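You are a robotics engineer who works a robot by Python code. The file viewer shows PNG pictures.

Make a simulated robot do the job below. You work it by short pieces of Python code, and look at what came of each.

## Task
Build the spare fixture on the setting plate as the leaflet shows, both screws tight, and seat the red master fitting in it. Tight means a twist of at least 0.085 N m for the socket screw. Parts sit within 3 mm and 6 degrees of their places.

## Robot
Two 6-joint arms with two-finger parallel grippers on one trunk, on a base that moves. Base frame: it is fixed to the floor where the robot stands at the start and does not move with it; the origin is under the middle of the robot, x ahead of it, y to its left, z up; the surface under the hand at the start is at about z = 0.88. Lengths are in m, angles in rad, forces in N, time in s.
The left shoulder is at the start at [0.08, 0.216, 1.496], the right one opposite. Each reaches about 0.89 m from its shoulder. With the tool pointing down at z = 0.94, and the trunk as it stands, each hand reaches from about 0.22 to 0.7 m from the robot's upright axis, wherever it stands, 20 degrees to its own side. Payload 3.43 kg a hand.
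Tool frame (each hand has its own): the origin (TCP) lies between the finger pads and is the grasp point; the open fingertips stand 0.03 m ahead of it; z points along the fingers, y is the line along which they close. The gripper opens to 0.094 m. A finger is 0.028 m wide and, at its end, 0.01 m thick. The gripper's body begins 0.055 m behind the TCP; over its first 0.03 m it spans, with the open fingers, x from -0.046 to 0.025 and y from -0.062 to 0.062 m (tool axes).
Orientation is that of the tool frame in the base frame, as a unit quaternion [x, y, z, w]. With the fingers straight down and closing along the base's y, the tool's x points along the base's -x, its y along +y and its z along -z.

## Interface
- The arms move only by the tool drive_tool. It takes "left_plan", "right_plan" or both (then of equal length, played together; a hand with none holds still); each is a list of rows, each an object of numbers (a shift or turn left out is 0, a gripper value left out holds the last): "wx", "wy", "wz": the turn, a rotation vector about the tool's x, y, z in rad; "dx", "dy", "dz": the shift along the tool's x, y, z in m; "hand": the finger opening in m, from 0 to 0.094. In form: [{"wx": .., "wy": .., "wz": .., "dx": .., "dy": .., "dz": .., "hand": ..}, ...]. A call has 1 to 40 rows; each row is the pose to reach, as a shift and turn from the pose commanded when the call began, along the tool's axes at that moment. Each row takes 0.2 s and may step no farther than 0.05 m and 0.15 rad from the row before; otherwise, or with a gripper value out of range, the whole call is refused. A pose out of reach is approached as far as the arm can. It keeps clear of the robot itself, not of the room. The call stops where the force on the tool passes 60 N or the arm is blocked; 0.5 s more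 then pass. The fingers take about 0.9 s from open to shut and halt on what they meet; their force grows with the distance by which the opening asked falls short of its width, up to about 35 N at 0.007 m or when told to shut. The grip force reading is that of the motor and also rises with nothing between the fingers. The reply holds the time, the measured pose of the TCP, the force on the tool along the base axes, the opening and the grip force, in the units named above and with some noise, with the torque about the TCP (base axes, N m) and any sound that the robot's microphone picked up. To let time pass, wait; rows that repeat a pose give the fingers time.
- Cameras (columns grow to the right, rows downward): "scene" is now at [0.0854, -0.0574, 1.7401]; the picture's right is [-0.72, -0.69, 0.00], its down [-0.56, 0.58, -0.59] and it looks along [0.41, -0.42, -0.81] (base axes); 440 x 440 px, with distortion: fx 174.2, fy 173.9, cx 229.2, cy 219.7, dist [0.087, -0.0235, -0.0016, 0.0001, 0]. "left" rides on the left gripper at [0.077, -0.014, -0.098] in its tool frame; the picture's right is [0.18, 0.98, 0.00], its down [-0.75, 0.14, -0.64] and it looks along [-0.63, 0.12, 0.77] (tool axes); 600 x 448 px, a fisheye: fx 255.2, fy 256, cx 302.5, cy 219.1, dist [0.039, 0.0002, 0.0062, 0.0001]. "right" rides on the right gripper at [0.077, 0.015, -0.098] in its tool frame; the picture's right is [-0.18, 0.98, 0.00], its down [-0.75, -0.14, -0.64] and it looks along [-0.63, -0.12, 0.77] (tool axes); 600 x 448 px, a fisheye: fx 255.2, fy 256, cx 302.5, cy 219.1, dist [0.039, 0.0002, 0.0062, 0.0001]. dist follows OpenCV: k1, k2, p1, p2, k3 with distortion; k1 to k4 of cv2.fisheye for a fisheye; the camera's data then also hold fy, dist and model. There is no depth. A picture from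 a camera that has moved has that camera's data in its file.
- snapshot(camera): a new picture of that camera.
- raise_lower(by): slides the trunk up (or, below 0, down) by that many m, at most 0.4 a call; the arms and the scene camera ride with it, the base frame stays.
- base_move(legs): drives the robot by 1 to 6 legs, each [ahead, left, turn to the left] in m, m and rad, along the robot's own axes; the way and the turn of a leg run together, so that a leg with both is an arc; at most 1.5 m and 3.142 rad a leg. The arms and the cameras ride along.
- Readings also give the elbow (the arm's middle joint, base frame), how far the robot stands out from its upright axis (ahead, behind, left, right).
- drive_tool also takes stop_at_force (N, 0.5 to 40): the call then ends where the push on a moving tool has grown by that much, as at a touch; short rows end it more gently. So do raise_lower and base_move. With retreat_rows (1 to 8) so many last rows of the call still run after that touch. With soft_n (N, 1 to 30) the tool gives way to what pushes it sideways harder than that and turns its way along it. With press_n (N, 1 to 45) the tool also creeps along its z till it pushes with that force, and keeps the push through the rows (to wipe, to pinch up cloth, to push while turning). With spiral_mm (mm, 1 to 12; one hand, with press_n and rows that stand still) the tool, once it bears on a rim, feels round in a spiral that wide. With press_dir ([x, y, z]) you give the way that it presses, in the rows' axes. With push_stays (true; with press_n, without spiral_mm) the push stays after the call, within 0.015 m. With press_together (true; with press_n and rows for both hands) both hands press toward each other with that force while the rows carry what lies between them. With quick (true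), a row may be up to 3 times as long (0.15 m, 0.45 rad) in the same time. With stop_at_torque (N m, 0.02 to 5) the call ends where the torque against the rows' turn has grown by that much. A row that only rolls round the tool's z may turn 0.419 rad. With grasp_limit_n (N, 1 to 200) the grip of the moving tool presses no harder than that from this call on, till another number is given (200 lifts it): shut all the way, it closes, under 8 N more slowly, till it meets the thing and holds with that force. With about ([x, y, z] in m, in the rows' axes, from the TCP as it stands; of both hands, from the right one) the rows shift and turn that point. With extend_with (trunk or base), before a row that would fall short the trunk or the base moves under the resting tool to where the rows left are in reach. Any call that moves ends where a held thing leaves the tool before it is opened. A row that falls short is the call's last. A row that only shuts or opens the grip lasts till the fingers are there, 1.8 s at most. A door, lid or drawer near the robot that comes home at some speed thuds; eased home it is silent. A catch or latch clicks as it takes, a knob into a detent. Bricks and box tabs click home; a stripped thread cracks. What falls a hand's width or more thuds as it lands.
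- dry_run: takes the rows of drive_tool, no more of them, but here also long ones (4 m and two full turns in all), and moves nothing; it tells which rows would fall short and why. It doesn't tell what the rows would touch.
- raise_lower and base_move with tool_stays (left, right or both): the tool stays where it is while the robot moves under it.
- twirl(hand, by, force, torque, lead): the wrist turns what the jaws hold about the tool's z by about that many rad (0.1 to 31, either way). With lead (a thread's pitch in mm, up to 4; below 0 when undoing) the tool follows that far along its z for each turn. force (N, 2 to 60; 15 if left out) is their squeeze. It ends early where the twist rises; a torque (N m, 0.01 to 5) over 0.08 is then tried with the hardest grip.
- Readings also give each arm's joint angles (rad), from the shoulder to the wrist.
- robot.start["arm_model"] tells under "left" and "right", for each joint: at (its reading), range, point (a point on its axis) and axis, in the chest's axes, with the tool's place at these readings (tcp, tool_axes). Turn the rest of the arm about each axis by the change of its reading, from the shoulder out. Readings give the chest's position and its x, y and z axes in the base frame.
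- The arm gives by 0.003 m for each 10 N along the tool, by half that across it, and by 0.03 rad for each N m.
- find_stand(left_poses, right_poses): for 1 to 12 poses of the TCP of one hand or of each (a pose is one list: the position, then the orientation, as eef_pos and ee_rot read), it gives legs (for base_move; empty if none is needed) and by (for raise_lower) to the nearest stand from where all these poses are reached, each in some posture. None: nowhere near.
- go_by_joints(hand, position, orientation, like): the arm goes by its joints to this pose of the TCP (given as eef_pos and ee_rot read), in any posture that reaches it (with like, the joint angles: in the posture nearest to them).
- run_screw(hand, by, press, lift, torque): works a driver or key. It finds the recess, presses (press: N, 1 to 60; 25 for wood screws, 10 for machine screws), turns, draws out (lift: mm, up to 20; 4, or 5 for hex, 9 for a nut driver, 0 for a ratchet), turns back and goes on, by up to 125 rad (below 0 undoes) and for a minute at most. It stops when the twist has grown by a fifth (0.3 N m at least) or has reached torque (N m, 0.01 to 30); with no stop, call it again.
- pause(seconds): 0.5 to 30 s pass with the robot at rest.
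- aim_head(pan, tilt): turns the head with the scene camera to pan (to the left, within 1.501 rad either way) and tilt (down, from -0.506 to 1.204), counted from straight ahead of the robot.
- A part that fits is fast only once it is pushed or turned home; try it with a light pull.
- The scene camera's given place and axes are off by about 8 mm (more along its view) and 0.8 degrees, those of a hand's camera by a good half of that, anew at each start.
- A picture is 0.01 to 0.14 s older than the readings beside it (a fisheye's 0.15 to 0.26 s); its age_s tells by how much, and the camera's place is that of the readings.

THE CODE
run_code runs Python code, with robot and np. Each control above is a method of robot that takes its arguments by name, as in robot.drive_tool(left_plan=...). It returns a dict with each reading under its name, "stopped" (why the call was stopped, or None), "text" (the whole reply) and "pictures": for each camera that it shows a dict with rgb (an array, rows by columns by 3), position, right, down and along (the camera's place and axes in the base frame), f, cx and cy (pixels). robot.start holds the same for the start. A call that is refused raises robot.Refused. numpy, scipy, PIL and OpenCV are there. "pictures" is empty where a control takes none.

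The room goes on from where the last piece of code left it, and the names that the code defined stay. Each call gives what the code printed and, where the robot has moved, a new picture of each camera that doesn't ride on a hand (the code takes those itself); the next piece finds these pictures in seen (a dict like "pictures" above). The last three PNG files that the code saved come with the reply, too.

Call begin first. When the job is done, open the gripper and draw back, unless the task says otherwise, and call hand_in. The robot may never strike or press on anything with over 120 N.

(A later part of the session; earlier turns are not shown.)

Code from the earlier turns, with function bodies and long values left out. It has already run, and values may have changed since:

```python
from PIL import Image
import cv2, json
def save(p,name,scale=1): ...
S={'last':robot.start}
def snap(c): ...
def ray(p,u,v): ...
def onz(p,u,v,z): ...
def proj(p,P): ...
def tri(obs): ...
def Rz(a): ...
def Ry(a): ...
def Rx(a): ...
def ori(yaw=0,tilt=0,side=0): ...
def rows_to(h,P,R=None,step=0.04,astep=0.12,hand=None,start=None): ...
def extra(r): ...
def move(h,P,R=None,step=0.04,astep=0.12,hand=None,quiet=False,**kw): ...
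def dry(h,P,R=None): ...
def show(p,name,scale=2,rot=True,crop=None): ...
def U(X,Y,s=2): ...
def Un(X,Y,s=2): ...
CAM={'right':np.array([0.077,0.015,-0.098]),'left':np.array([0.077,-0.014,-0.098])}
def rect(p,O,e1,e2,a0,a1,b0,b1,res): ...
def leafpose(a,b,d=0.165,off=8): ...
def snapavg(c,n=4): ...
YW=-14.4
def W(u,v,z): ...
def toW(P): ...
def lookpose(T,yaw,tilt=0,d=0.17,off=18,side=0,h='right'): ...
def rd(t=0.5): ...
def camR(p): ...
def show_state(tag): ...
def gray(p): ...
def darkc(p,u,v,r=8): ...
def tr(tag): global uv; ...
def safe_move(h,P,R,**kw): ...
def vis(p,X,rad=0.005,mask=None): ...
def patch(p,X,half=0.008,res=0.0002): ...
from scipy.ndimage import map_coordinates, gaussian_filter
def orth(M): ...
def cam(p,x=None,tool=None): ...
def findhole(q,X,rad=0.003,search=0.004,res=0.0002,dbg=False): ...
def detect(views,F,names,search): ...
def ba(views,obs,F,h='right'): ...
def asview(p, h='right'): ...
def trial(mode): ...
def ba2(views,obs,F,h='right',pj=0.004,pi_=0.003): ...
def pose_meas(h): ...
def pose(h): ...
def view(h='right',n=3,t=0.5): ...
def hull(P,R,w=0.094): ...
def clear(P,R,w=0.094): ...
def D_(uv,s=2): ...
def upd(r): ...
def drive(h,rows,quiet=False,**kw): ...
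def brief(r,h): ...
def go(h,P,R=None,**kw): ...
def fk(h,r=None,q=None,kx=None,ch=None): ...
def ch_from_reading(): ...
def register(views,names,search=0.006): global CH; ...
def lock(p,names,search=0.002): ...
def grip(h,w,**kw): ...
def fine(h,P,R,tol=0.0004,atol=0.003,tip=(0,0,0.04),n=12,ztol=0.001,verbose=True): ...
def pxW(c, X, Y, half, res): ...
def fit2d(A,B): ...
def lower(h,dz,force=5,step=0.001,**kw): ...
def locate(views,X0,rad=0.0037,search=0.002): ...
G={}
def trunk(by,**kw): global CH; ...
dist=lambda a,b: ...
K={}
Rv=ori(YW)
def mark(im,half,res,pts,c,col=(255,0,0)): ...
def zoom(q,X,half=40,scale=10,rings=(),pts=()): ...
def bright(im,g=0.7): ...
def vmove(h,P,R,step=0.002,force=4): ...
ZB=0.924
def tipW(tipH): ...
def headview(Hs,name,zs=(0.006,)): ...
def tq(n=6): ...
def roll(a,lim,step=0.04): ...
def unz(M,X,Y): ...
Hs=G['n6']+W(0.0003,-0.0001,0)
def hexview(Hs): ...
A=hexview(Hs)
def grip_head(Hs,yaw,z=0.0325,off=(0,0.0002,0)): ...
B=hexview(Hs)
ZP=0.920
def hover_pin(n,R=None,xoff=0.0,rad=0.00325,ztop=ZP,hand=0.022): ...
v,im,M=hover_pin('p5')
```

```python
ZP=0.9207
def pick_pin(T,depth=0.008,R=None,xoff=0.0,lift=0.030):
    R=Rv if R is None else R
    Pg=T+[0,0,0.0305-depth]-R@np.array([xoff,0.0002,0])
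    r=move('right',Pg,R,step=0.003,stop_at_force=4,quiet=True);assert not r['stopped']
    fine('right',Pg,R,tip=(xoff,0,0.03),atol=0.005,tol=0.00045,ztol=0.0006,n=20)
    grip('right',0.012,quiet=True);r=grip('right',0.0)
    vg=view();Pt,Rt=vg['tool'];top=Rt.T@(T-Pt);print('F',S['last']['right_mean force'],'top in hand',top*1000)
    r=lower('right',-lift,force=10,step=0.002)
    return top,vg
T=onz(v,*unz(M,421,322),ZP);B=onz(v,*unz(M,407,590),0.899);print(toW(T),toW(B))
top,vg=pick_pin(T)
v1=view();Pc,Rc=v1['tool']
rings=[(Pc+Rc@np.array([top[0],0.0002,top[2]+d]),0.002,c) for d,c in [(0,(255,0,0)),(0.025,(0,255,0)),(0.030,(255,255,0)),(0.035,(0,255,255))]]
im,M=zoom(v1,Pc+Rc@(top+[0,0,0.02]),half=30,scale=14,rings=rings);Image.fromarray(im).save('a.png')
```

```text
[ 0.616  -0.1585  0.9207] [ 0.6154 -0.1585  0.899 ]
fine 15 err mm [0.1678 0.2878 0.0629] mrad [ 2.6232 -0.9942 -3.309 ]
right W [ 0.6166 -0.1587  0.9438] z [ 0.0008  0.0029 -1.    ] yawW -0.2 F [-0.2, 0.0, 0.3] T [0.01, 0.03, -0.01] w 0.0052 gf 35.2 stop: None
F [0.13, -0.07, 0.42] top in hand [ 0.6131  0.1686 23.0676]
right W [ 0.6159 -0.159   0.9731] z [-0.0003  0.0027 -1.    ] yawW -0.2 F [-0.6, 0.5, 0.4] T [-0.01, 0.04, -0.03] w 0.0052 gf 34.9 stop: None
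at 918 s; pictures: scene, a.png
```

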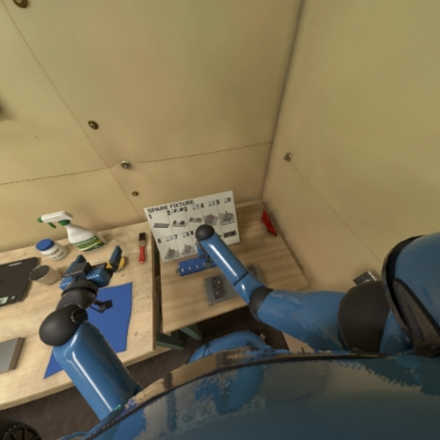

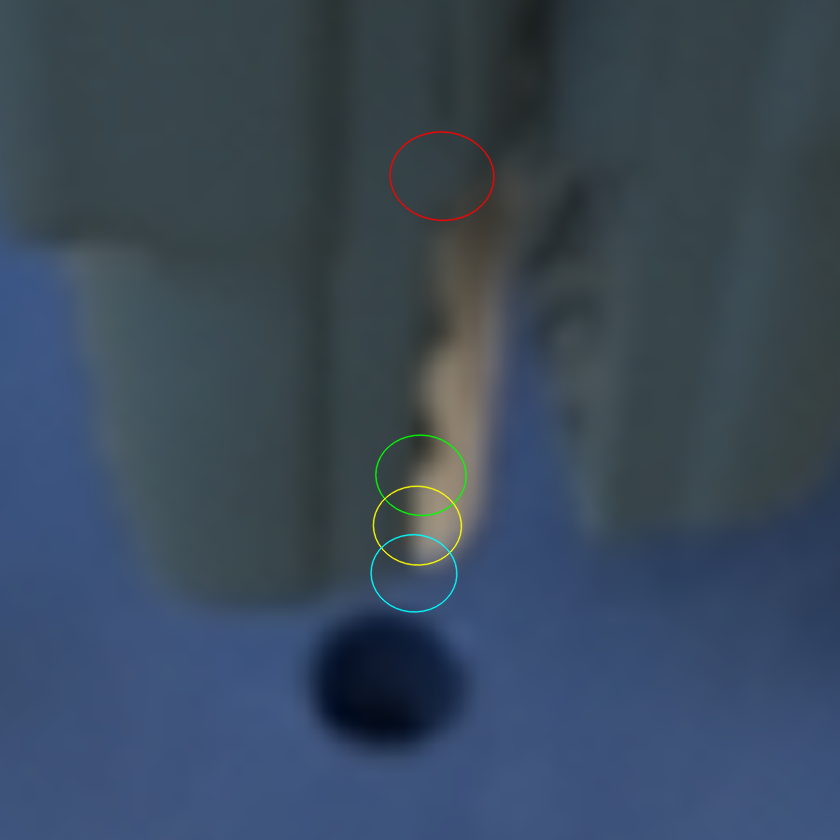

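```python
PL=0.030
def hover_hole(n,tipH,R,refs,back=0.016,up=0.006):
    H=np.r_[G[n][:2],ZB]
    P,Rc=pose('right')
    zs=0.955+tipH[2]   # tip passes above all pins
    go('right',np.r_[P[:2],zs],Rc,quiet=True,step=0.015)
    Ph=H-R@tipH-R[:,0]*back
    go('right',np.r_[Ph[:2],zs],R,quiet=True,step=0.03)
    if up is not None: go('right',Ph+[0,0,up],R,quiet=True,step=0.01)
    v=view();d={}
    for m in refs:
        X0=np.r_[G[m][:2],ZB];X,s,rad,e=findhole(v,X0,rad=0.0036,search=0.0015);print(m,toW(X-X0)*1000,'%.2f %.2f %.2f'%(s,rad*1000,e));d[m]=X-X0
    Pc,Rc=v['tool'];tp=Pc+Rc@tipH
    im,M=zoom(v,(tp+H)/2,half=35,scale=12,rings=[(tp,0.002,(255,255,0)),(tp-Rc[:,2]*0.0015,0.003,(0,255,0))]+[(np.r_[G[m][:2],ZB],0.0035,(255,0,0)) for m in refs])
    return v,d,bright(im),M
tipH=np.array([top[0]+0.0003,0.0002,top[2]+PL])
v,d,im,M=hover_hole('w3',tipH,Rv,['w3','w1','wF']);Image.fromarray(im).save('a.png')
```

```text
w3 [-0.0467  0.5474  0.    ] 1.01 3.66 0.09
w1 [-0.0095  0.5499  0.    ] 1.17 3.62 0.06
wF [0.2431 0.5677 0.    ] 0.44 4.28 0.09
at 922 s; pictures: scene, a.png
```

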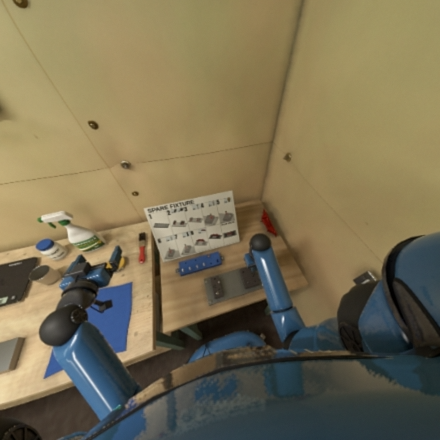

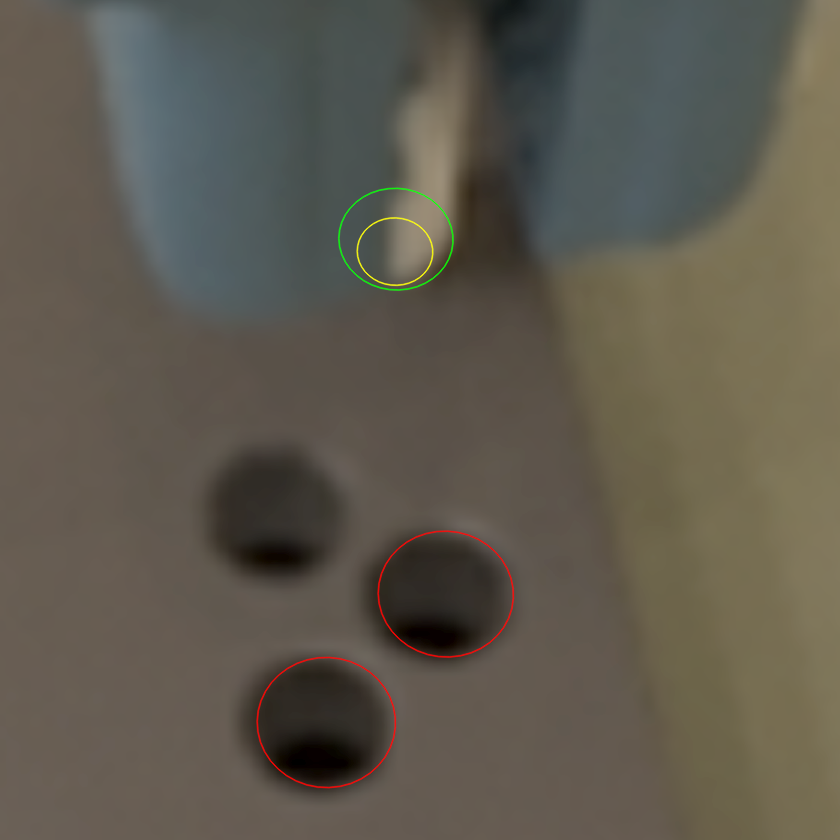

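```python
def insert(H,tipH,R,depth,force=3):
    go('right',H+[0,0,0.005]-R@tipH,R,step=0.01,quiet=True)
    fine('right',H+[0,0,0.002]-R@tipH,R,tol=0.0003,atol=0.006,tip=tipH,n=25)
    S['mute']=True;r=lower('right',depth+0.002,force=force);S['mute']=False
    print('tip',tipW(tipH),'depth mm %.1f'%((H[2]-tipW(tipH)[2])*1000))
    return r
H=np.r_[G['w3'][:2],ZB]+(d['w3']+d['w1'])/2
r=insert(H,tipH,Rv,0.016)
v=view();print(S['last']['right_mean force'])
im,M=zoom(v,H+[0,0,0.008],half=35,scale=12,rings=[(H,0.0035,(255,0,0))]);Image.fromarray(bright(im)).save('a.png')
```

```text
fine 14 err mm [ 0.0959 -0.2661 -0.0957] mrad [-0.0994 -1.2349 -5.5973]
right W [ 0.4922 -0.3417  0.979 ] z [-0.0043  0.0009 -1.    ] yawW -0.4 F [-2.5, 0.6, 0.6] T [0.05, 0.11, -0.02] w 0.0052 gf 35.0 stop: stopped in row 3 (right hand): the force on the tool changed by as much as was asked; the commanded pose now lies on the row's line, as far along as the tool got
tip [ 0.4911 -0.3415  0.926 ] depth mm -2.0
[-2.77, 0.12, 1.22]
at 930 s; pictures: scene, a.png
```

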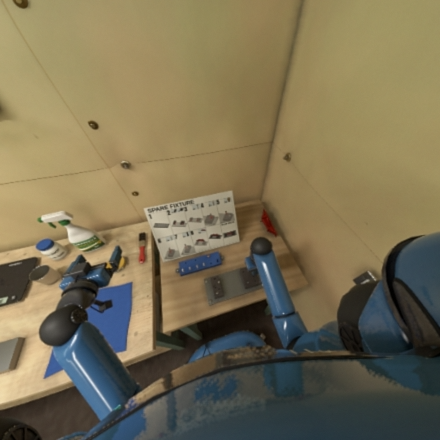

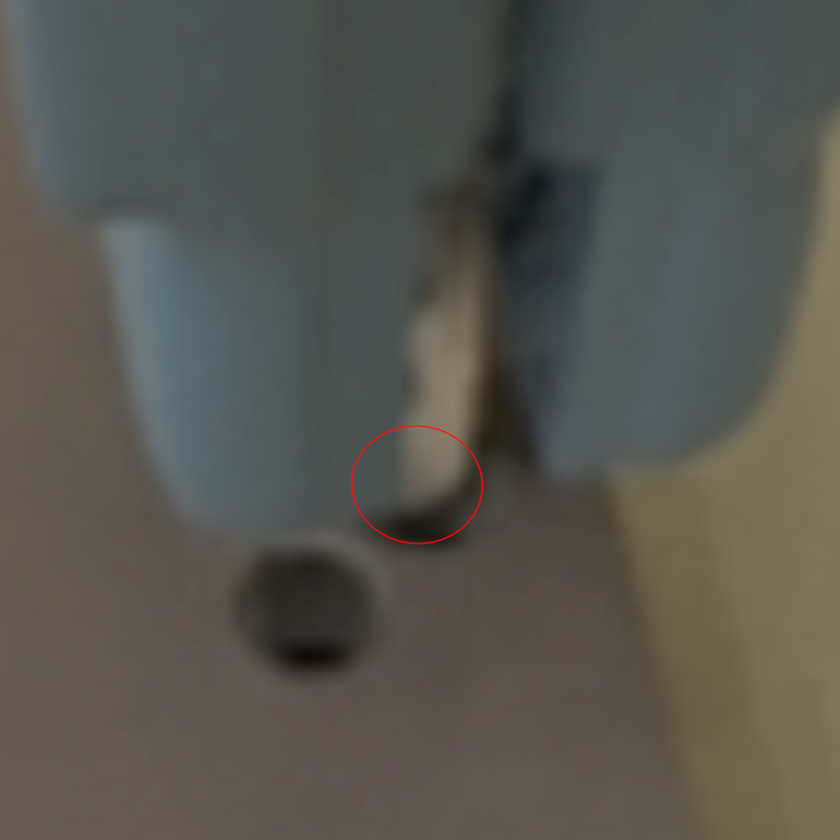

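```python
def along_ray(tipH,dz):
    d=tipH-CAM['right'];return tipH+d*dz/d[2]
tipH=along_ray(tipH,0.003);print(tipH)
lower('right',-0.003,force=10)
r=insert(H,tipH,Rv,0.016,force=4)
v=view();print(S['last']['right_mean force'])
im,M=zoom(v,H+[0,0,0.008],half=35,scale=12,rings=[(H,0.0035,(255,0,0))]);Image.fromarray(bright(im)).save('a.png')
```

```text
[-0.0005 -0.0002  0.0561]
right W [ 0.493  -0.3413  0.9818] z [ 0.0003 -0.0002 -1.    ] yawW -0.4 F [0.1, 0.3, -0.1] T [0.01, 0.01, 0.03] w 0.0052 gf 34.6 stop: None
fine 4 err mm [ 0.1695 -0.2228 -0.4992] mrad [-0.1809  0.2547  2.4022]
right W [ 0.4891 -0.3426  0.9659] z [ 0.0021 -0.0026 -1.    ] yawW 0.1 F [2.4, -1.9, 0.9] T [-0.06, -0.09, -0.01] w 0.0052 gf 35.0 stop: stopped in row 18 (right hand): the force on the tool changed by as much as was asked; the commanded pose now lies on the row's line, as far along as the tool got
tip [ 0.4898 -0.3429  0.9098] depth mm 14.2
[1.99, -1.59, 1.15]
at 939 s; pictures: scene, a.png
```

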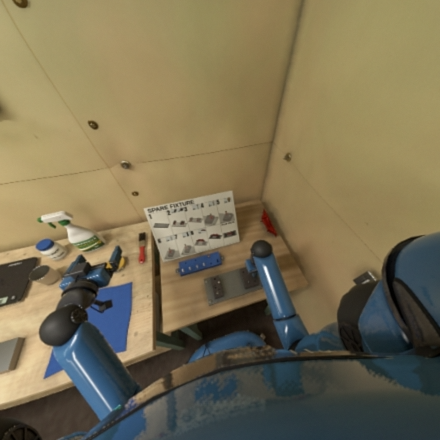

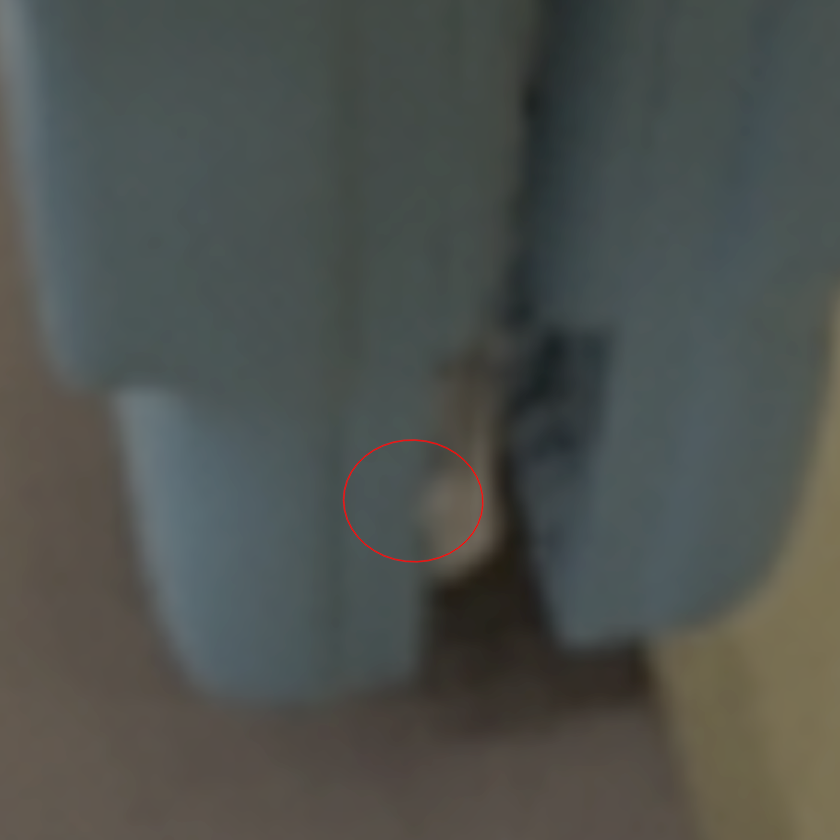

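```python
z0=pose('right')[0][2]
r=drive('right',[dict(dx=0.0)]*8,press_n=10);print('sank mm',(z0-pose('right')[0][2])*1000,tipW(tipH))
v=view();im,M=zoom(v,H+[0,0,0.008],half=35,scale=12,rings=[(H,0.0035,(255,0,0))])
grip('right',0.016)
v=view();im2,M=zoom(v,H+[0,0,0.008],half=35,scale=12,rings=[(H,0.0035,(255,0,0)),(H+[0,0,0.018],0.002,(255,255,0))]);Image.fromarray(bright(np.hstack([im,im2]))).save('a.png')
P,R=pose('right');go('right',P+[0,0,0.025],R,step=0.008,quiet=True)
PV=[]
for yaw,tl in [(0,35),(-80,35)]:
    P,R=lookpose(H+[0,0,0.01],YW+yaw,tl,d=0.165,off=22);print(toW(P),clear(P,R));go('right',P,R,quiet=True,hand=0.07);PV.append(view())
def pinzoom(q,Hs_,h=0.018,half=35,scale=9):
    rings=[]
    for H_ in Hs_: rings+=[(H_,0.003,(255,0,0)),(H_+[0,0,h],0.002,(255,255,0))]
    return bright(zoom(q,np.mean(Hs_,0)+[0,0,0.009],half=half,scale=scale,rings=rings)[0])
Image.fromarray(np.hstack([pinzoom(q,[H]) for q in PV])).save('b.png')
```

```text
right W [ 0.4887 -0.3424  0.9656] z [ 0.0027 -0.003  -1.    ] yawW 0.1 F [1.9, -1.5, 8.8] T [-0.08, -0.09, 0.05] w 0.0052 gf 35.2 stop: None
sank mm 0.39197620653119714 [ 0.4894 -0.3427  0.9095]
right W [ 0.4888 -0.3423  0.9655] z [ 0.0023 -0.0039 -1.    ] yawW 0.2 F [1.1, 0.3, -0.2] T [0.01, 0.0, -0.01] w 0.0163 gf 0.0 stop: None
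[ 0.4642 -0.3621  0.9879] {'wall': 0.1569, 'maxv': -0.2981, 'lowz': 0.9553}
[ 0.4662 -0.3198  0.9879] {'wall': 0.2247, 'maxv': -0.154, 'lowz': 0.9553}
at 949 s; pictures: scene, a.png, b.png
```

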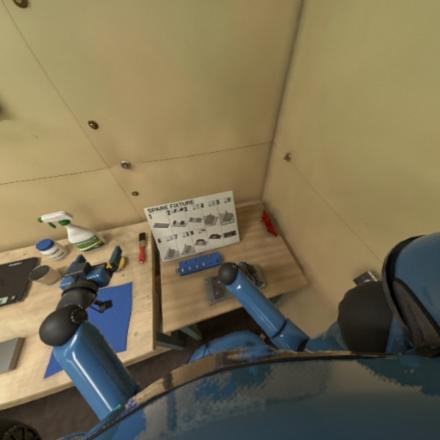

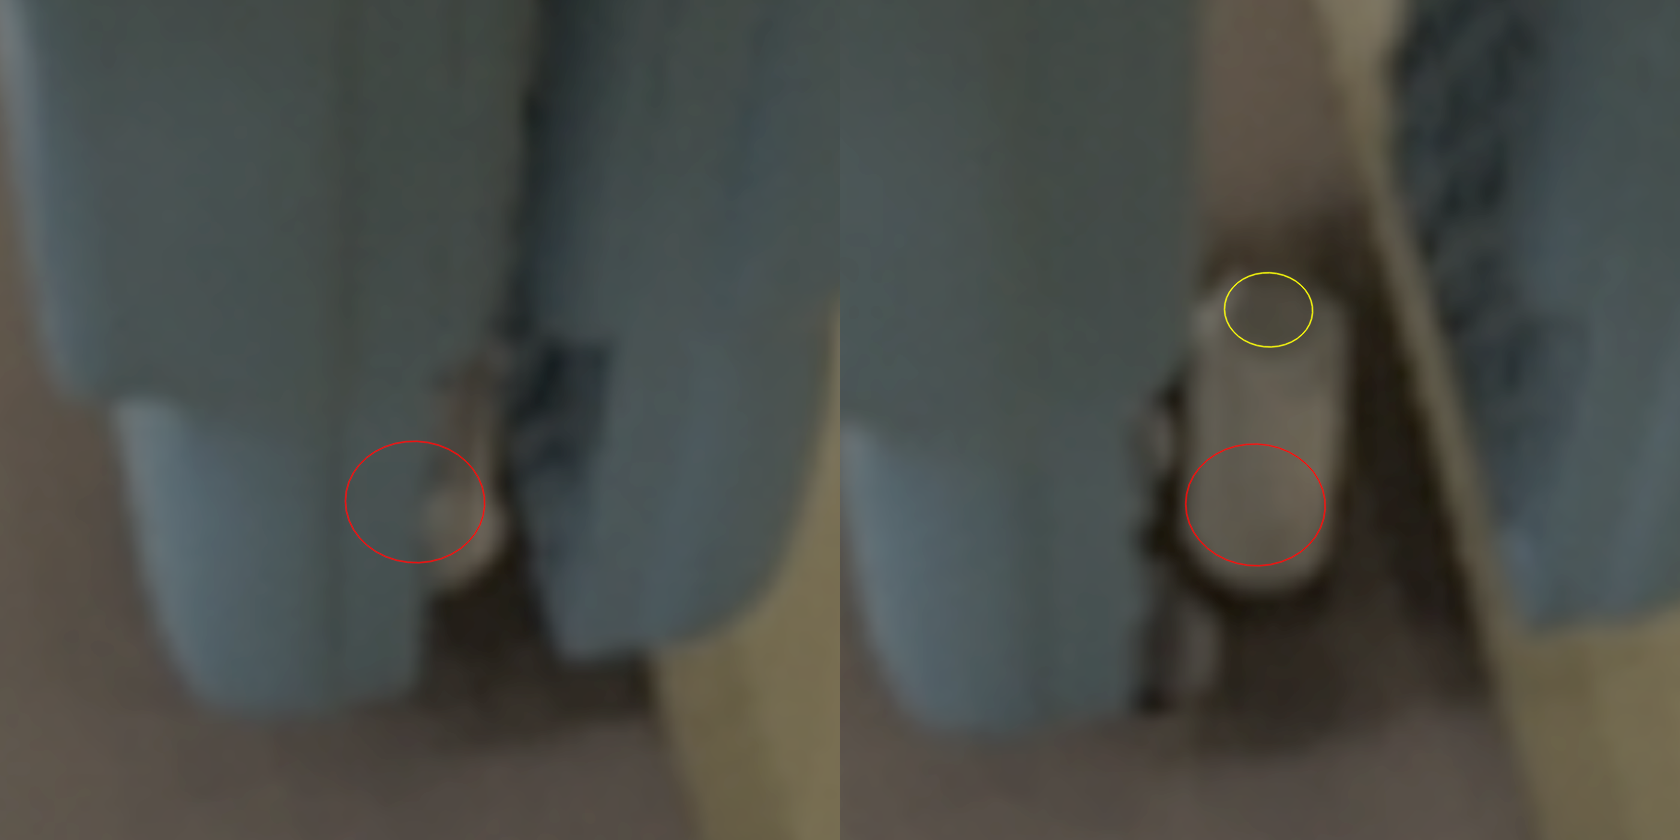

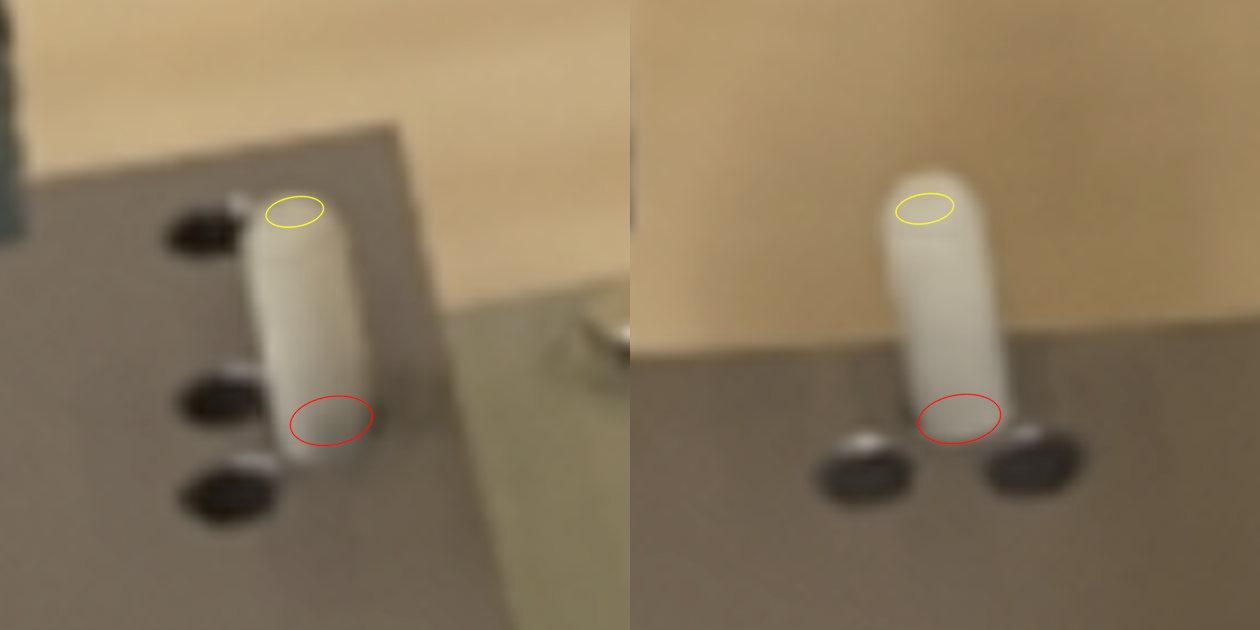

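```python
from scipy.optimize import minimize
PL=0.032
def fit_pin(v,T0,dark=False,rad0=0.0034):
    im,M=zoom(v,T0-[0,0,0.008],half=20,scale=6)
    f=im.astype(np.float32)
    if dark: s=-f[...,2]
    else: s=f[...,0]
    a=np.linspace(0,2*np.pi,32,endpoint=False);cs=np.c_[np.cos(a),np.sin(a),0*a]
    def outline(z):
        T=T0+np.r_[z[0],z[1],0]*1e-3;B=np.r_[T0[:2],0.899]+np.r_[z[2],z[3],0]*1e-3;r_=z[4]*1e-3
        pts=np.vstack([T+cs*(r_-0.0013),T+(B-T)*0.07+cs*r_,B+cs*r_]);pp=proj(v,pts)@M[:,:2].T+M[:,2]
        return cv2.convexHull(pp.astype(np.float32))[:,0],T,B
    sm=gaussian_filter(np.log(np.abs(s)+10)*np.sign(s.mean()),2)
    def cost(z):
        hl,T,B=outline(z);hl=np.vstack([hl,hl[:1]]);L=np.r_[0,np.cumsum(np.linalg.norm(np.diff(hl,axis=0),axis=1))]
        t=np.linspace(0,L[-1],120,endpoint=False);pp=np.c_[np.interp(t,L,hl[:,0]),np.interp(t,L,hl[:,1])]
        tg=np.roll(pp,-1,0)-np.roll(pp,1,0);nn=np.c_[tg[:,1],-tg[:,0]];nn/=np.linalg.norm(nn,axis=1)[:,None]
        if ((pp-pp.mean(0))*nn).sum()<0: nn=-nn
        g=lambda q:map_coordinates(sm,[q[:,1],q[:,0]],order=1,mode='nearest')
        return -(g(pp-5*nn)-g(pp+5*nn)).mean()
    best=min((minimize(cost,[a_,b_,a_,b_,rad0*1e3],method='Nelder-Mead',options=dict(initial_simplex=np.array([a_,b_,a_,b_,rad0*1e3])+np.vstack([np.zeros(5),np.eye(5)*0.5]),xatol=0.02,fatol=1e-4)) for a_ in(-1.2,0,1.2) for b_ in(-0.7,0.7)),key=lambda r:r.fun)
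    hl,T,B=outline(best.x);im=cv2.resize(im,None,fx=2,fy=2,interpolation=cv2.INTER_CUBIC);cv2.polylines(im,[((hl*2+0.5)*16).astype(np.int32)],True,(255,0,0),1,cv2.LINE_AA,4)
    print('pin top',toW(T),'base',toW(B),'r %.2f'%best.x[4],'score %.2f'%-best.fun)
    return T,B,im
def handzoom(tipH,rad=0.0032):
    v1=view();Pc,Rc=v1['tool'];tp=Pc+Rc@tipH
    im,M=zoom(v1,tp-Rc[:,2]*0.006,half=20,scale=12,rings=[(tp,rad-0.0013,(255,255,0)),(tp-Rc[:,2]*0.0015,rad,(0,255,0))]);return bright(im),v1,M
v,im,M=hover_pin('p4')
T,B,im0=fit_pin(v,np.r_[K['p4'][:2],ZP])
top,vg=pick_pin(T,depth=0.0065)
tipH=np.array([top[0],0.0001,top[2]+PL])
im1,v1,M1=handzoom(tipH)
Image.fromarray(np.hstack([im0,im1])).save('a.png')
```

```text
pin top [ 0.6169 -0.1235  0.9207] base [ 0.6169 -0.1234  0.899 ] r 3.64 score 0.67
fine 5 err mm [0.2409 0.3045 0.0867] mrad [-0.5437 -0.6345  0.4157]
right W [ 0.617  -0.1229  0.9454] z [ 0.008  -0.0035 -1.    ] yawW 0.1 F [-0.5, -0.1, -1.0] T [0.04, 0.01, -0.03] w 0.0051 gf 34.7 stop: None
F [-0.08, -0.08, -0.21] top in hand [ 0.2993 -0.5614 24.7102]
right W [ 0.6168 -0.123   0.9758] z [ 0.009  -0.0032 -1.    ] yawW 0.0 F [0.0, 0.3, 0.1] T [0.01, 0.0, -0.01] w 0.005 gf 35.3 stop: None
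at 963 s; pictures: scene, a.png
```

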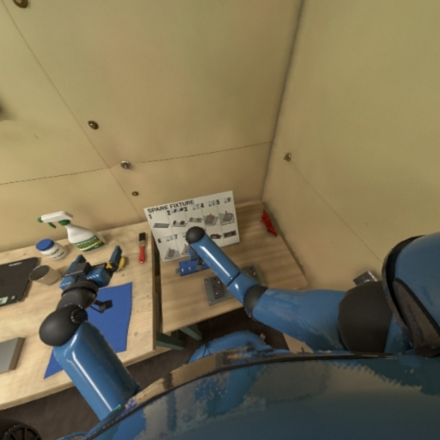

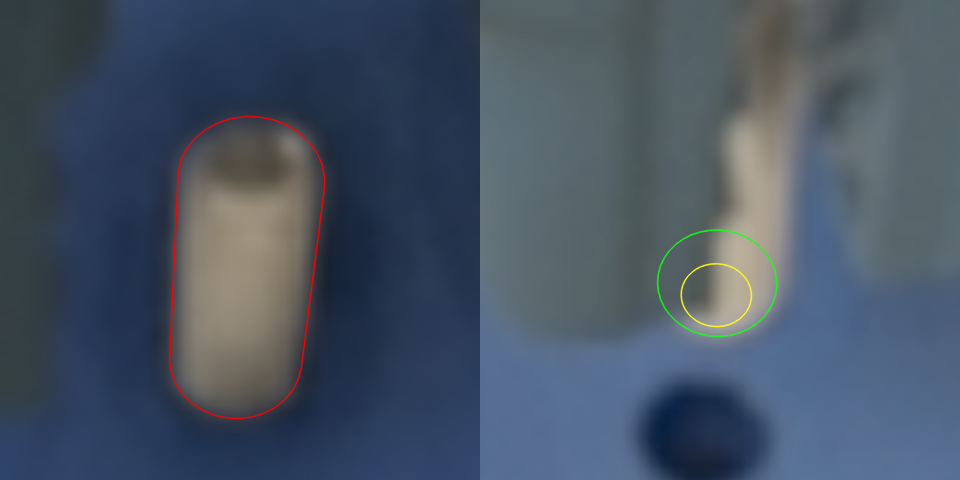

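```python
tipH[1]=-0.0002
v,d,im,M=hover_hole('w2',tipH,Rv,['w2','w1'],back=0.012,up=0.005);Image.fromarray(im).save('a.png')
```

```text
w2 [-0.3504  0.2793  0.    ] 0.78 3.59 0.07
w1 [-0.266   0.3201  0.    ] 1.17 3.62 0.06
at 967 s; pictures: scene, a.png
```

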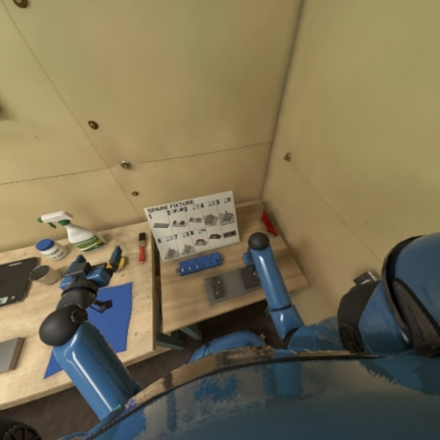

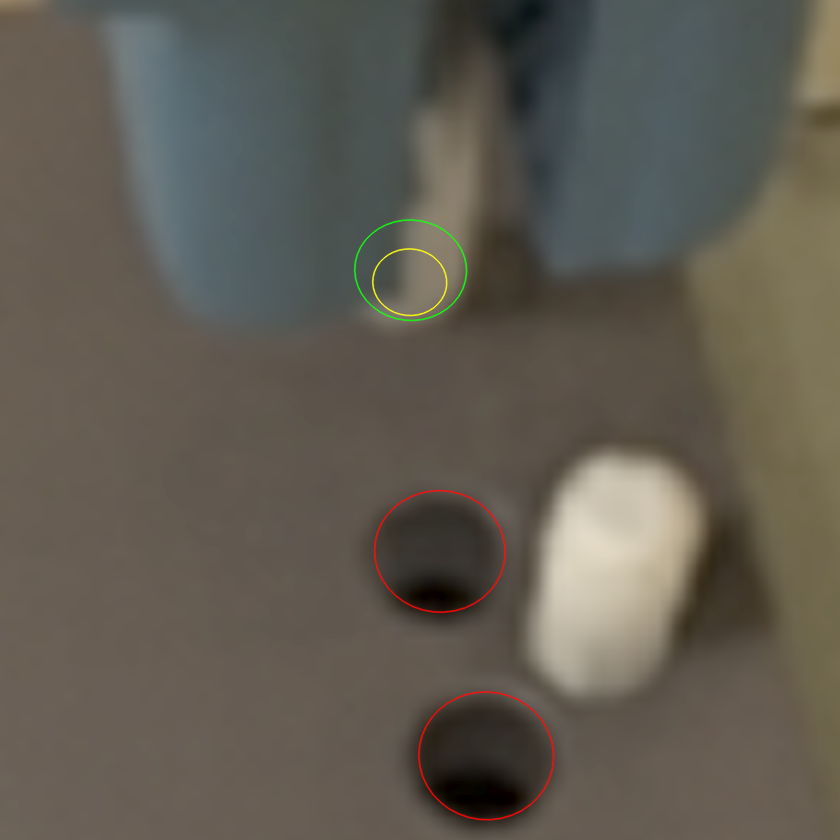

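```python
tipH[0]+=0.0003
H=np.r_[G['w2'][:2],ZB]+(d['w2']+d['w1'])/2
r=insert(H,tipH,Rv,0.0055,force=4)
v=view();print(S['last']['right_mean force'])
im,M=zoom(v,H+[0,0,0.008],half=35,scale=12,rings=[(H,0.0035,(255,0,0))]);Image.fromarray(bright(im)).save('a.png')
```

```text
fine 1 err mm [-0.1211  0.0196  0.2405] mrad [-4.9402 -1.6455 -1.0388]
right W [ 0.4968 -0.3346  0.9793] z [-0.0029 -0.0044 -1.    ] yawW 0.1 F [-0.9, -0.2, 0.5] T [-0.06, 0.03, -0.02] w 0.005 gf 34.8 stop: stopped in row 6 (right hand): the force on the tool changed by as much as was asked; the commanded pose now lies on the row's line, as far along as the tool got
tip [ 0.4961 -0.3351  0.9226] depth mm 1.4
[-0.49, -0.33, 0.75]
at 971 s; pictures: scene, a.png
```

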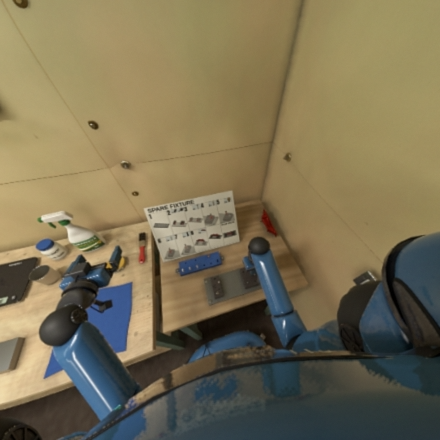

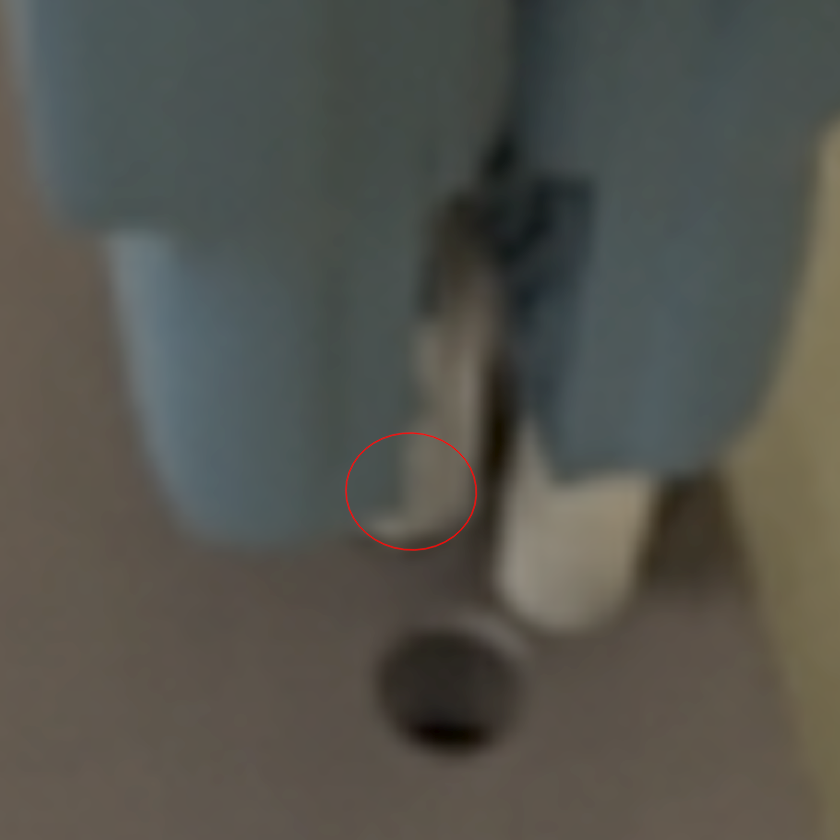

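```python
def step_down(dz):
    P,R=pose('right');d_=R.T@np.array([0,0,-dz])
    r=drive('right',[dict(dx=float(d_[0]),dy=float(d_[1]),dz=float(d_[2]))]*4,quiet=True)
    f=np.array(r.get('right_mean force',r['right_contact_force']));print('tip',tipW(tipH),'F(W)',toW(f));return toW(f)
for i in range(3):
    f=step_down(0.001)
    if f[2]>5: break
```

```text
tip [ 0.4955 -0.3357  0.9214] F(W) [-0.6089 -0.3628  0.36  ]
tip [ 0.497  -0.3357  0.9204] F(W) [-1.3993 -0.0186  0.55  ]
tip [ 0.4965 -0.3357  0.9198] F(W) [-0.9554  0.3432 -0.02  ]
at 974 s; pictures: scene
```

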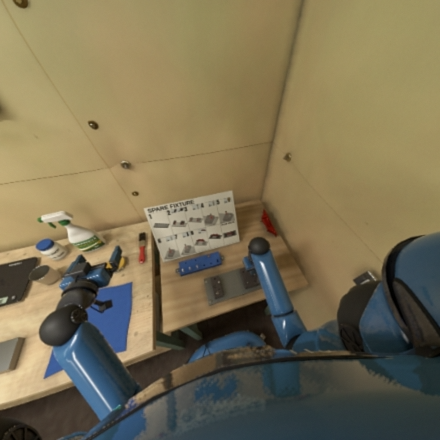

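```python
for i in range(3):
    f=step_down(0.0009)
    if f[2]>1.5: break
if f[2]>1.5: f=step_down(-0.0008)
r=drive('right',[dict(hand=0.0095)]*4)
r=rd(1.0)
P,R=pose('right');go('right',P+[0,0,0.014],R,step=0.005,quiet=True)
def inspect(Hs_,yaws=(0,-80),name='b.png',tl=35,h=0.019,half=35):
    c=np.mean(Hs_,0);PV=[]
    for yaw in yaws:
        P,R=lookpose(c+[0,0,0.011],YW+yaw,tl,d=0.167,off=22);go('right',P,R,quiet=True,hand=0.07);PV.append(view())
    Image.fromarray(np.hstack([pinzoom(q,Hs_,h=h,half=half) for q in PV])).save(name);return PV
HH=lambda *ns:[np.r_[G[n][:2],ZB] for n in ns]
PV=inspect(HH('w2','w3'))
```

```text
tip [ 0.4961 -0.3357  0.9176] F(W) [-0.3449 -0.3054  0.1   ]
tip [ 0.4961 -0.3357  0.9176] F(W) [-0.4538  0.0384  0.09  ]
tip [ 0.4967 -0.3357  0.917 ] F(W) [-0.1851  0.1177  1.53  ]
tip [ 0.4967 -0.3357  0.917 ] F(W) [-0.0237 -0.4707  0.59  ]
right W [ 0.4969 -0.3352  0.9737] z [-0.0029 -0.0044 -1.    ] yawW -0.1 F [0.1, 0.1, 0.6] T [-0.04, 0.01, 0.03] w 0.0099 gf 0.0 stop: None
at 986 s; pictures: scene, b.png
```

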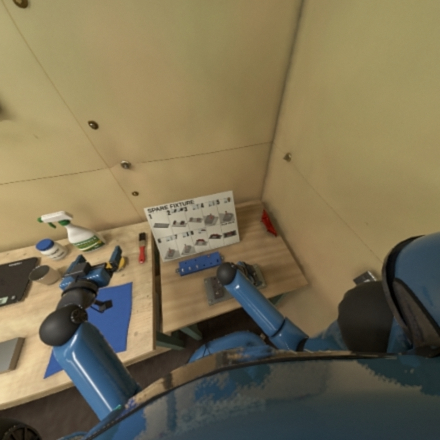

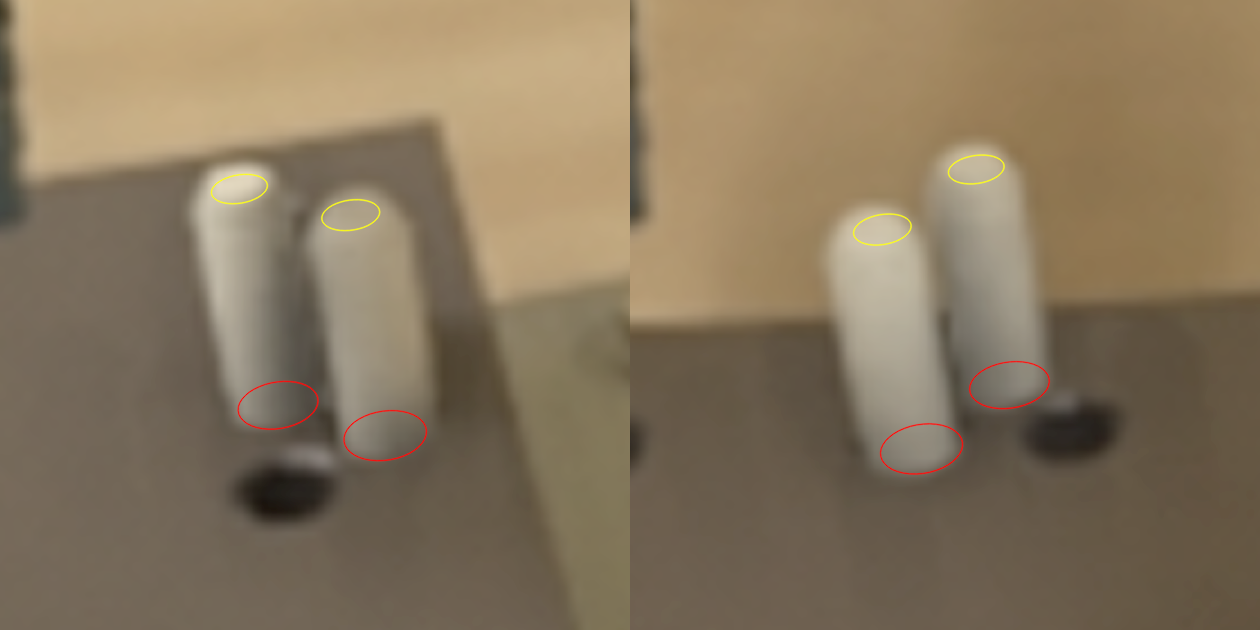

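```python
def fetch(n,depth=0.0065,dark=False):
    global top,tipH
    v,im,M=hover_pin(n)
    T,B,im0=fit_pin(v,np.r_[K[n][:2],ZP],dark=dark)
    top,vg=pick_pin(T,depth=depth)
    tipH=np.array([top[0],-0.0001,top[2]+PL])
    im1,v1,M1=handzoom(tipH)
    Image.fromarray(np.hstack([im0,im1])).save('a.png')
fetch('p3')
v,d,im,M=hover_hole('w1',tipH,Rv,['w1','wF'],back=0.0,up=0.022);Image.fromarray(im).save('b.png')
```

```text
pin top [ 0.618  -0.0884  0.9207] base [ 0.6186 -0.0884  0.899 ] r 3.77 score 0.68
fine 13 err mm [0.3204 0.0182 0.0088] mrad [ 2.9827 -0.4937 -1.4336]
right W [ 0.6185 -0.0883  0.9444] z [-0.0032 -0.0032 -1.    ] yawW -0.0 F [0.7, -0.3, -0.3] T [-0.01, 0.0, 0.0] w 0.005 gf 35.2 stop: None
F [-0.22, 0.27, -0.1] top in hand [ 0.3873  0.024  23.7125]
right W [ 0.6178 -0.0875  0.9744] z [-0.0041 -0.0034 -1.    ] yawW -0.0 F [0.2, 0.3, 0.3] T [0.0, -0.01, 0.03] w 0.005 gf 35.1 stop: None
w1 [-0.6816  0.4539  0.    ] 0.76 3.57 0.08
wF [-0.4976  0.268   0.    ] 0.54 4.26 0.07
at 1009 s; pictures: scene, a.png, b.png
```

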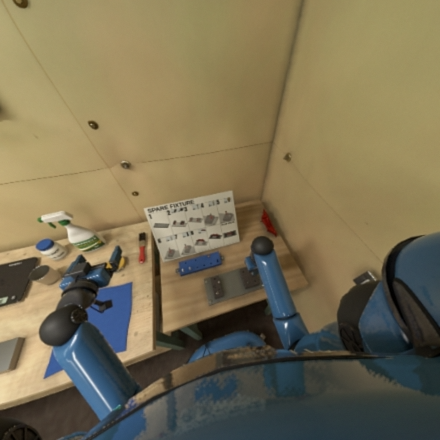

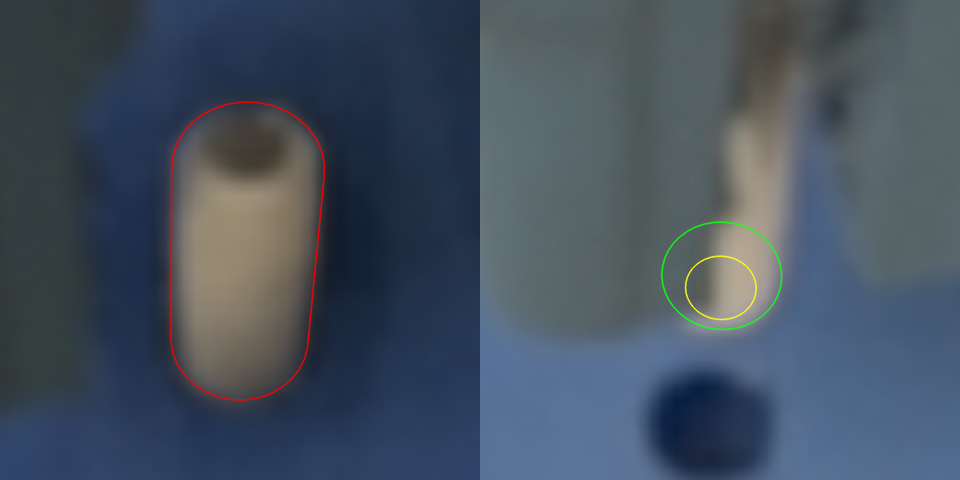

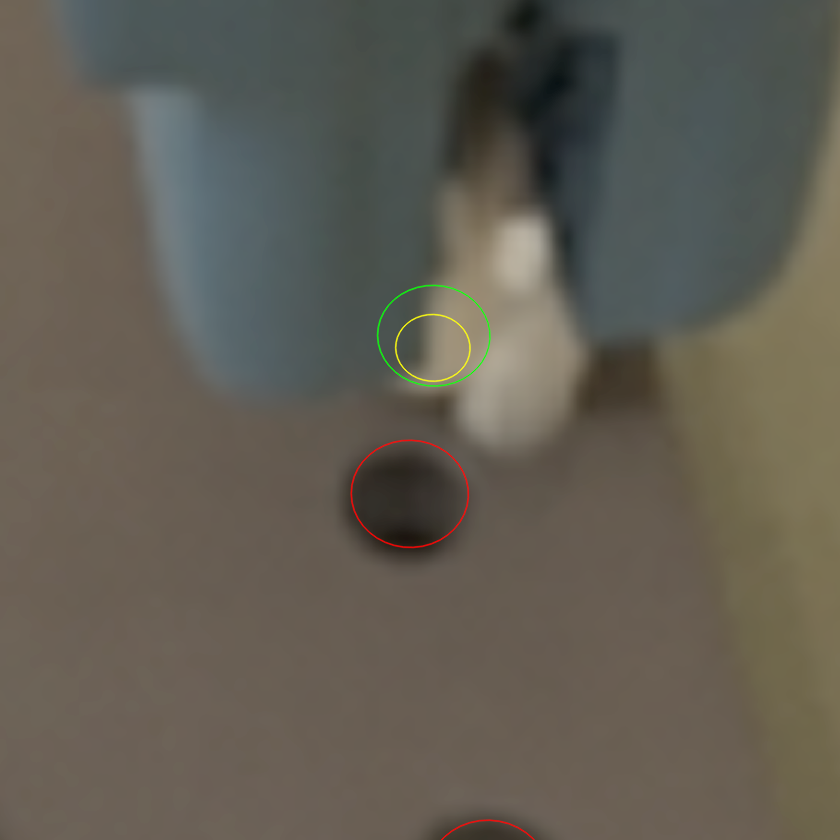

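```python
def shift(dW):
    P,R=pose('right');d_=R.T@np.array(dW)
    r=drive('right',[dict(dx=float(d_[0]),dy=float(d_[1]),dz=float(d_[2]))]*4,quiet=True)
    return np.array(r.get('right_mean force',r['right_contact_force']))
def feed(H,tipH,R,maxdepth,mindepth,fz=1.6):
    r=move('right',H+[0,0,0.005]-R@tipH,R,step=0.003,quiet=True,stop_at_force=3);assert not r['stopped']
    fine('right',H+[0,0,0.002]-R@tipH,R,tol=0.0003,atol=0.006,tip=tipH,n=25)
    lat=np.zeros(3)
    for i in range(40):
        f=shift(lat+[0,0,-0.0009]);dep=H[2]-tipW(tipH)[2];print('  d %.1f'%(dep*1000),'F',toW(f).round(1),(tipW(tipH)-toW(H))[:2]*1000)
        fl=np.hypot(f[0],f[1]);lat=np.r_[f[:2]/fl*min(0.0005,0.00015*fl),0] if fl>1.2 else np.zeros(3)
        if dep>=maxdepth: return 'deep'
        if dep>=mindepth and f[2]>fz: shift([0,0,0.0007]);return 'touch'
        if f[2]>7: shift([0,0,0.002]);return 'blocked'
    return 'timeout'
def release(up=0.014,w=0.0095):
    drive('right',[dict(hand=w)]*4,quiet=True);rd(1.0)
    P,R=pose('right');go('right',P+[0,0,up],R,step=0.005,quiet=True)
tipH[0]+=0.0002
H=np.r_[G['w1'][:2],ZB]+d['w1']*[0.8,0.8,0]
res_=feed(H,tipH,Rv,0.0075,0.0045);print(res_)
if res_ in('deep','touch'):
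    release();PV=inspect(HH('w1','w2','w3'))
```

```text
fine 6 err mm [ 0.102  -0.1625  0.0742] mrad [-2.0873 -3.7471 -0.1665]
  d -1.0 F [-0.   0.1 -0.2] [0.3198 0.1612]
  d -1.0 F [ 0.1 -0.  -0. ] [0.3198 0.1612]
  d -0.3 F [ 0.4 -0.3  0.1] [0.4256 0.1606]
  d 1.2 F [-0.1 -0.2 -0.1] [0.1633 0.1604]
  d 2.5 F [-0.6 -0.7  0.4] [ 0.312  -0.1797]
  d 2.8 F [-0.2 -0.3  0.5] [ 1.3857 -0.1466]
  d 4.0 F [-0.3 -0.1 -0. ] [-0.1177 -0.1248]
  d 5.3 F [-0.3 -0.2  0.1] [ 0.3332 -0.1267]
  d 5.6 F [-0.3 -0.1  0.8] [ 1.0921 -0.1474]
  d 5.5 F [-0.2 -0.1  3.3] [ 1.2639 -0.3478]
touch
at 1032 s; pictures: scene, b.png
```

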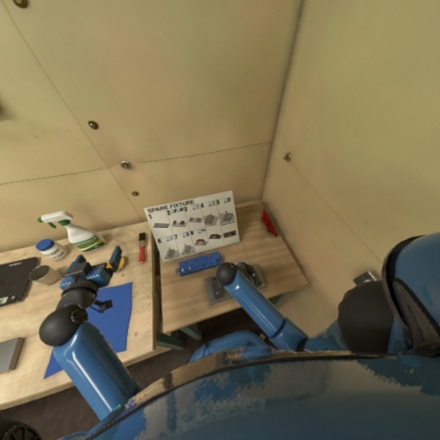

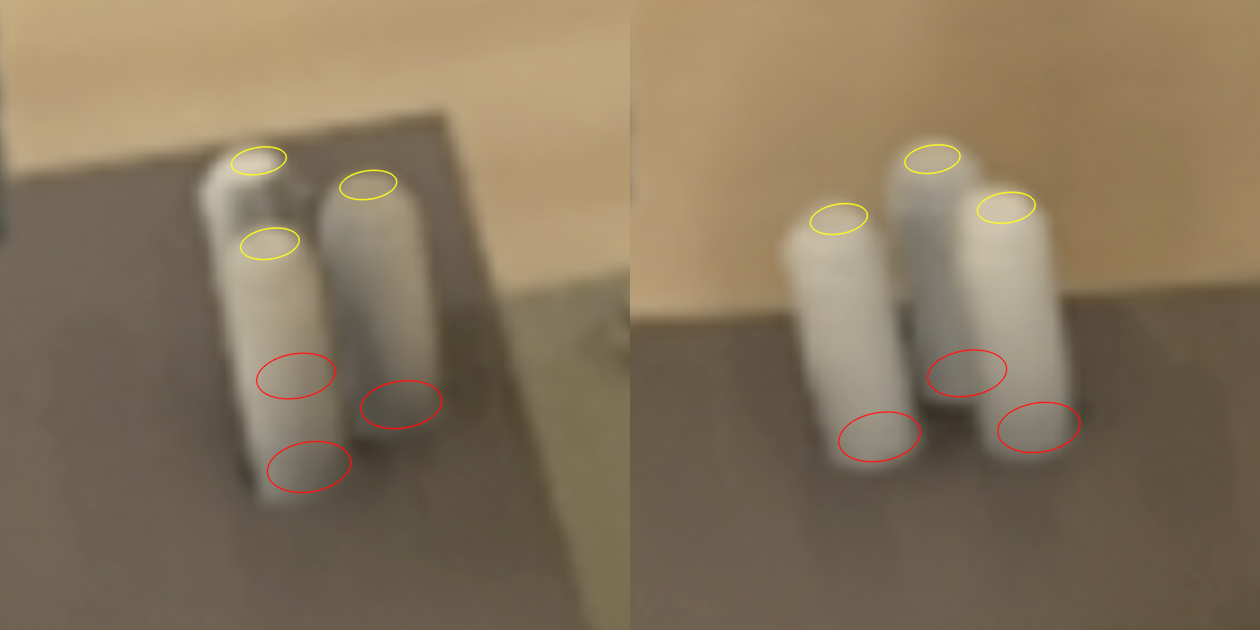

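```python
Tg=K['gd'].copy()
go('right',W(0.53,-0.25,0.995),ori(YW,20),quiet=True)
P,R=lookpose(Tg,YW,40,d=0.165,off=22);print(toW(P),clear(P,R));go('right',P,R,quiet=True,hand=0.07);g1=view()
im1,M1=zoom(g1,Tg-[0,0,0.004],half=20,scale=14,rings=[(Tg,0.0055,(255,0,0)),(Tg-[0,0,0.005],0.0055,(0,255,0)),(np.r_[Tg[:2],0.899],0.0033,(255,255,0))])
go('right',Tg+[0,0,0.07],Rv,quiet=True,hand=0.028)
go('right',Tg+[0,0,0.038],Rv,quiet=True,step=0.015);v=view()
im2,M=zoom(v,Tg-[0,0,0.004],half=20,scale=14,rings=[(Tg,0.0055,(255,0,0)),(Tg-[0,0,0.005],0.0055,(0,255,0)),(np.r_[Tg[:2],0.899],0.0033,(255,255,0))])
Image.fromarray(bright(np.hstack([im1,im2]))).save('a.png')
```

```text
[ 0.6262 -0.1759  0.9596] {'wall': 0.3431, 'maxv': -0.1119, 'lowz': 0.9277}
at 1040 s; pictures: scene, a.png
```

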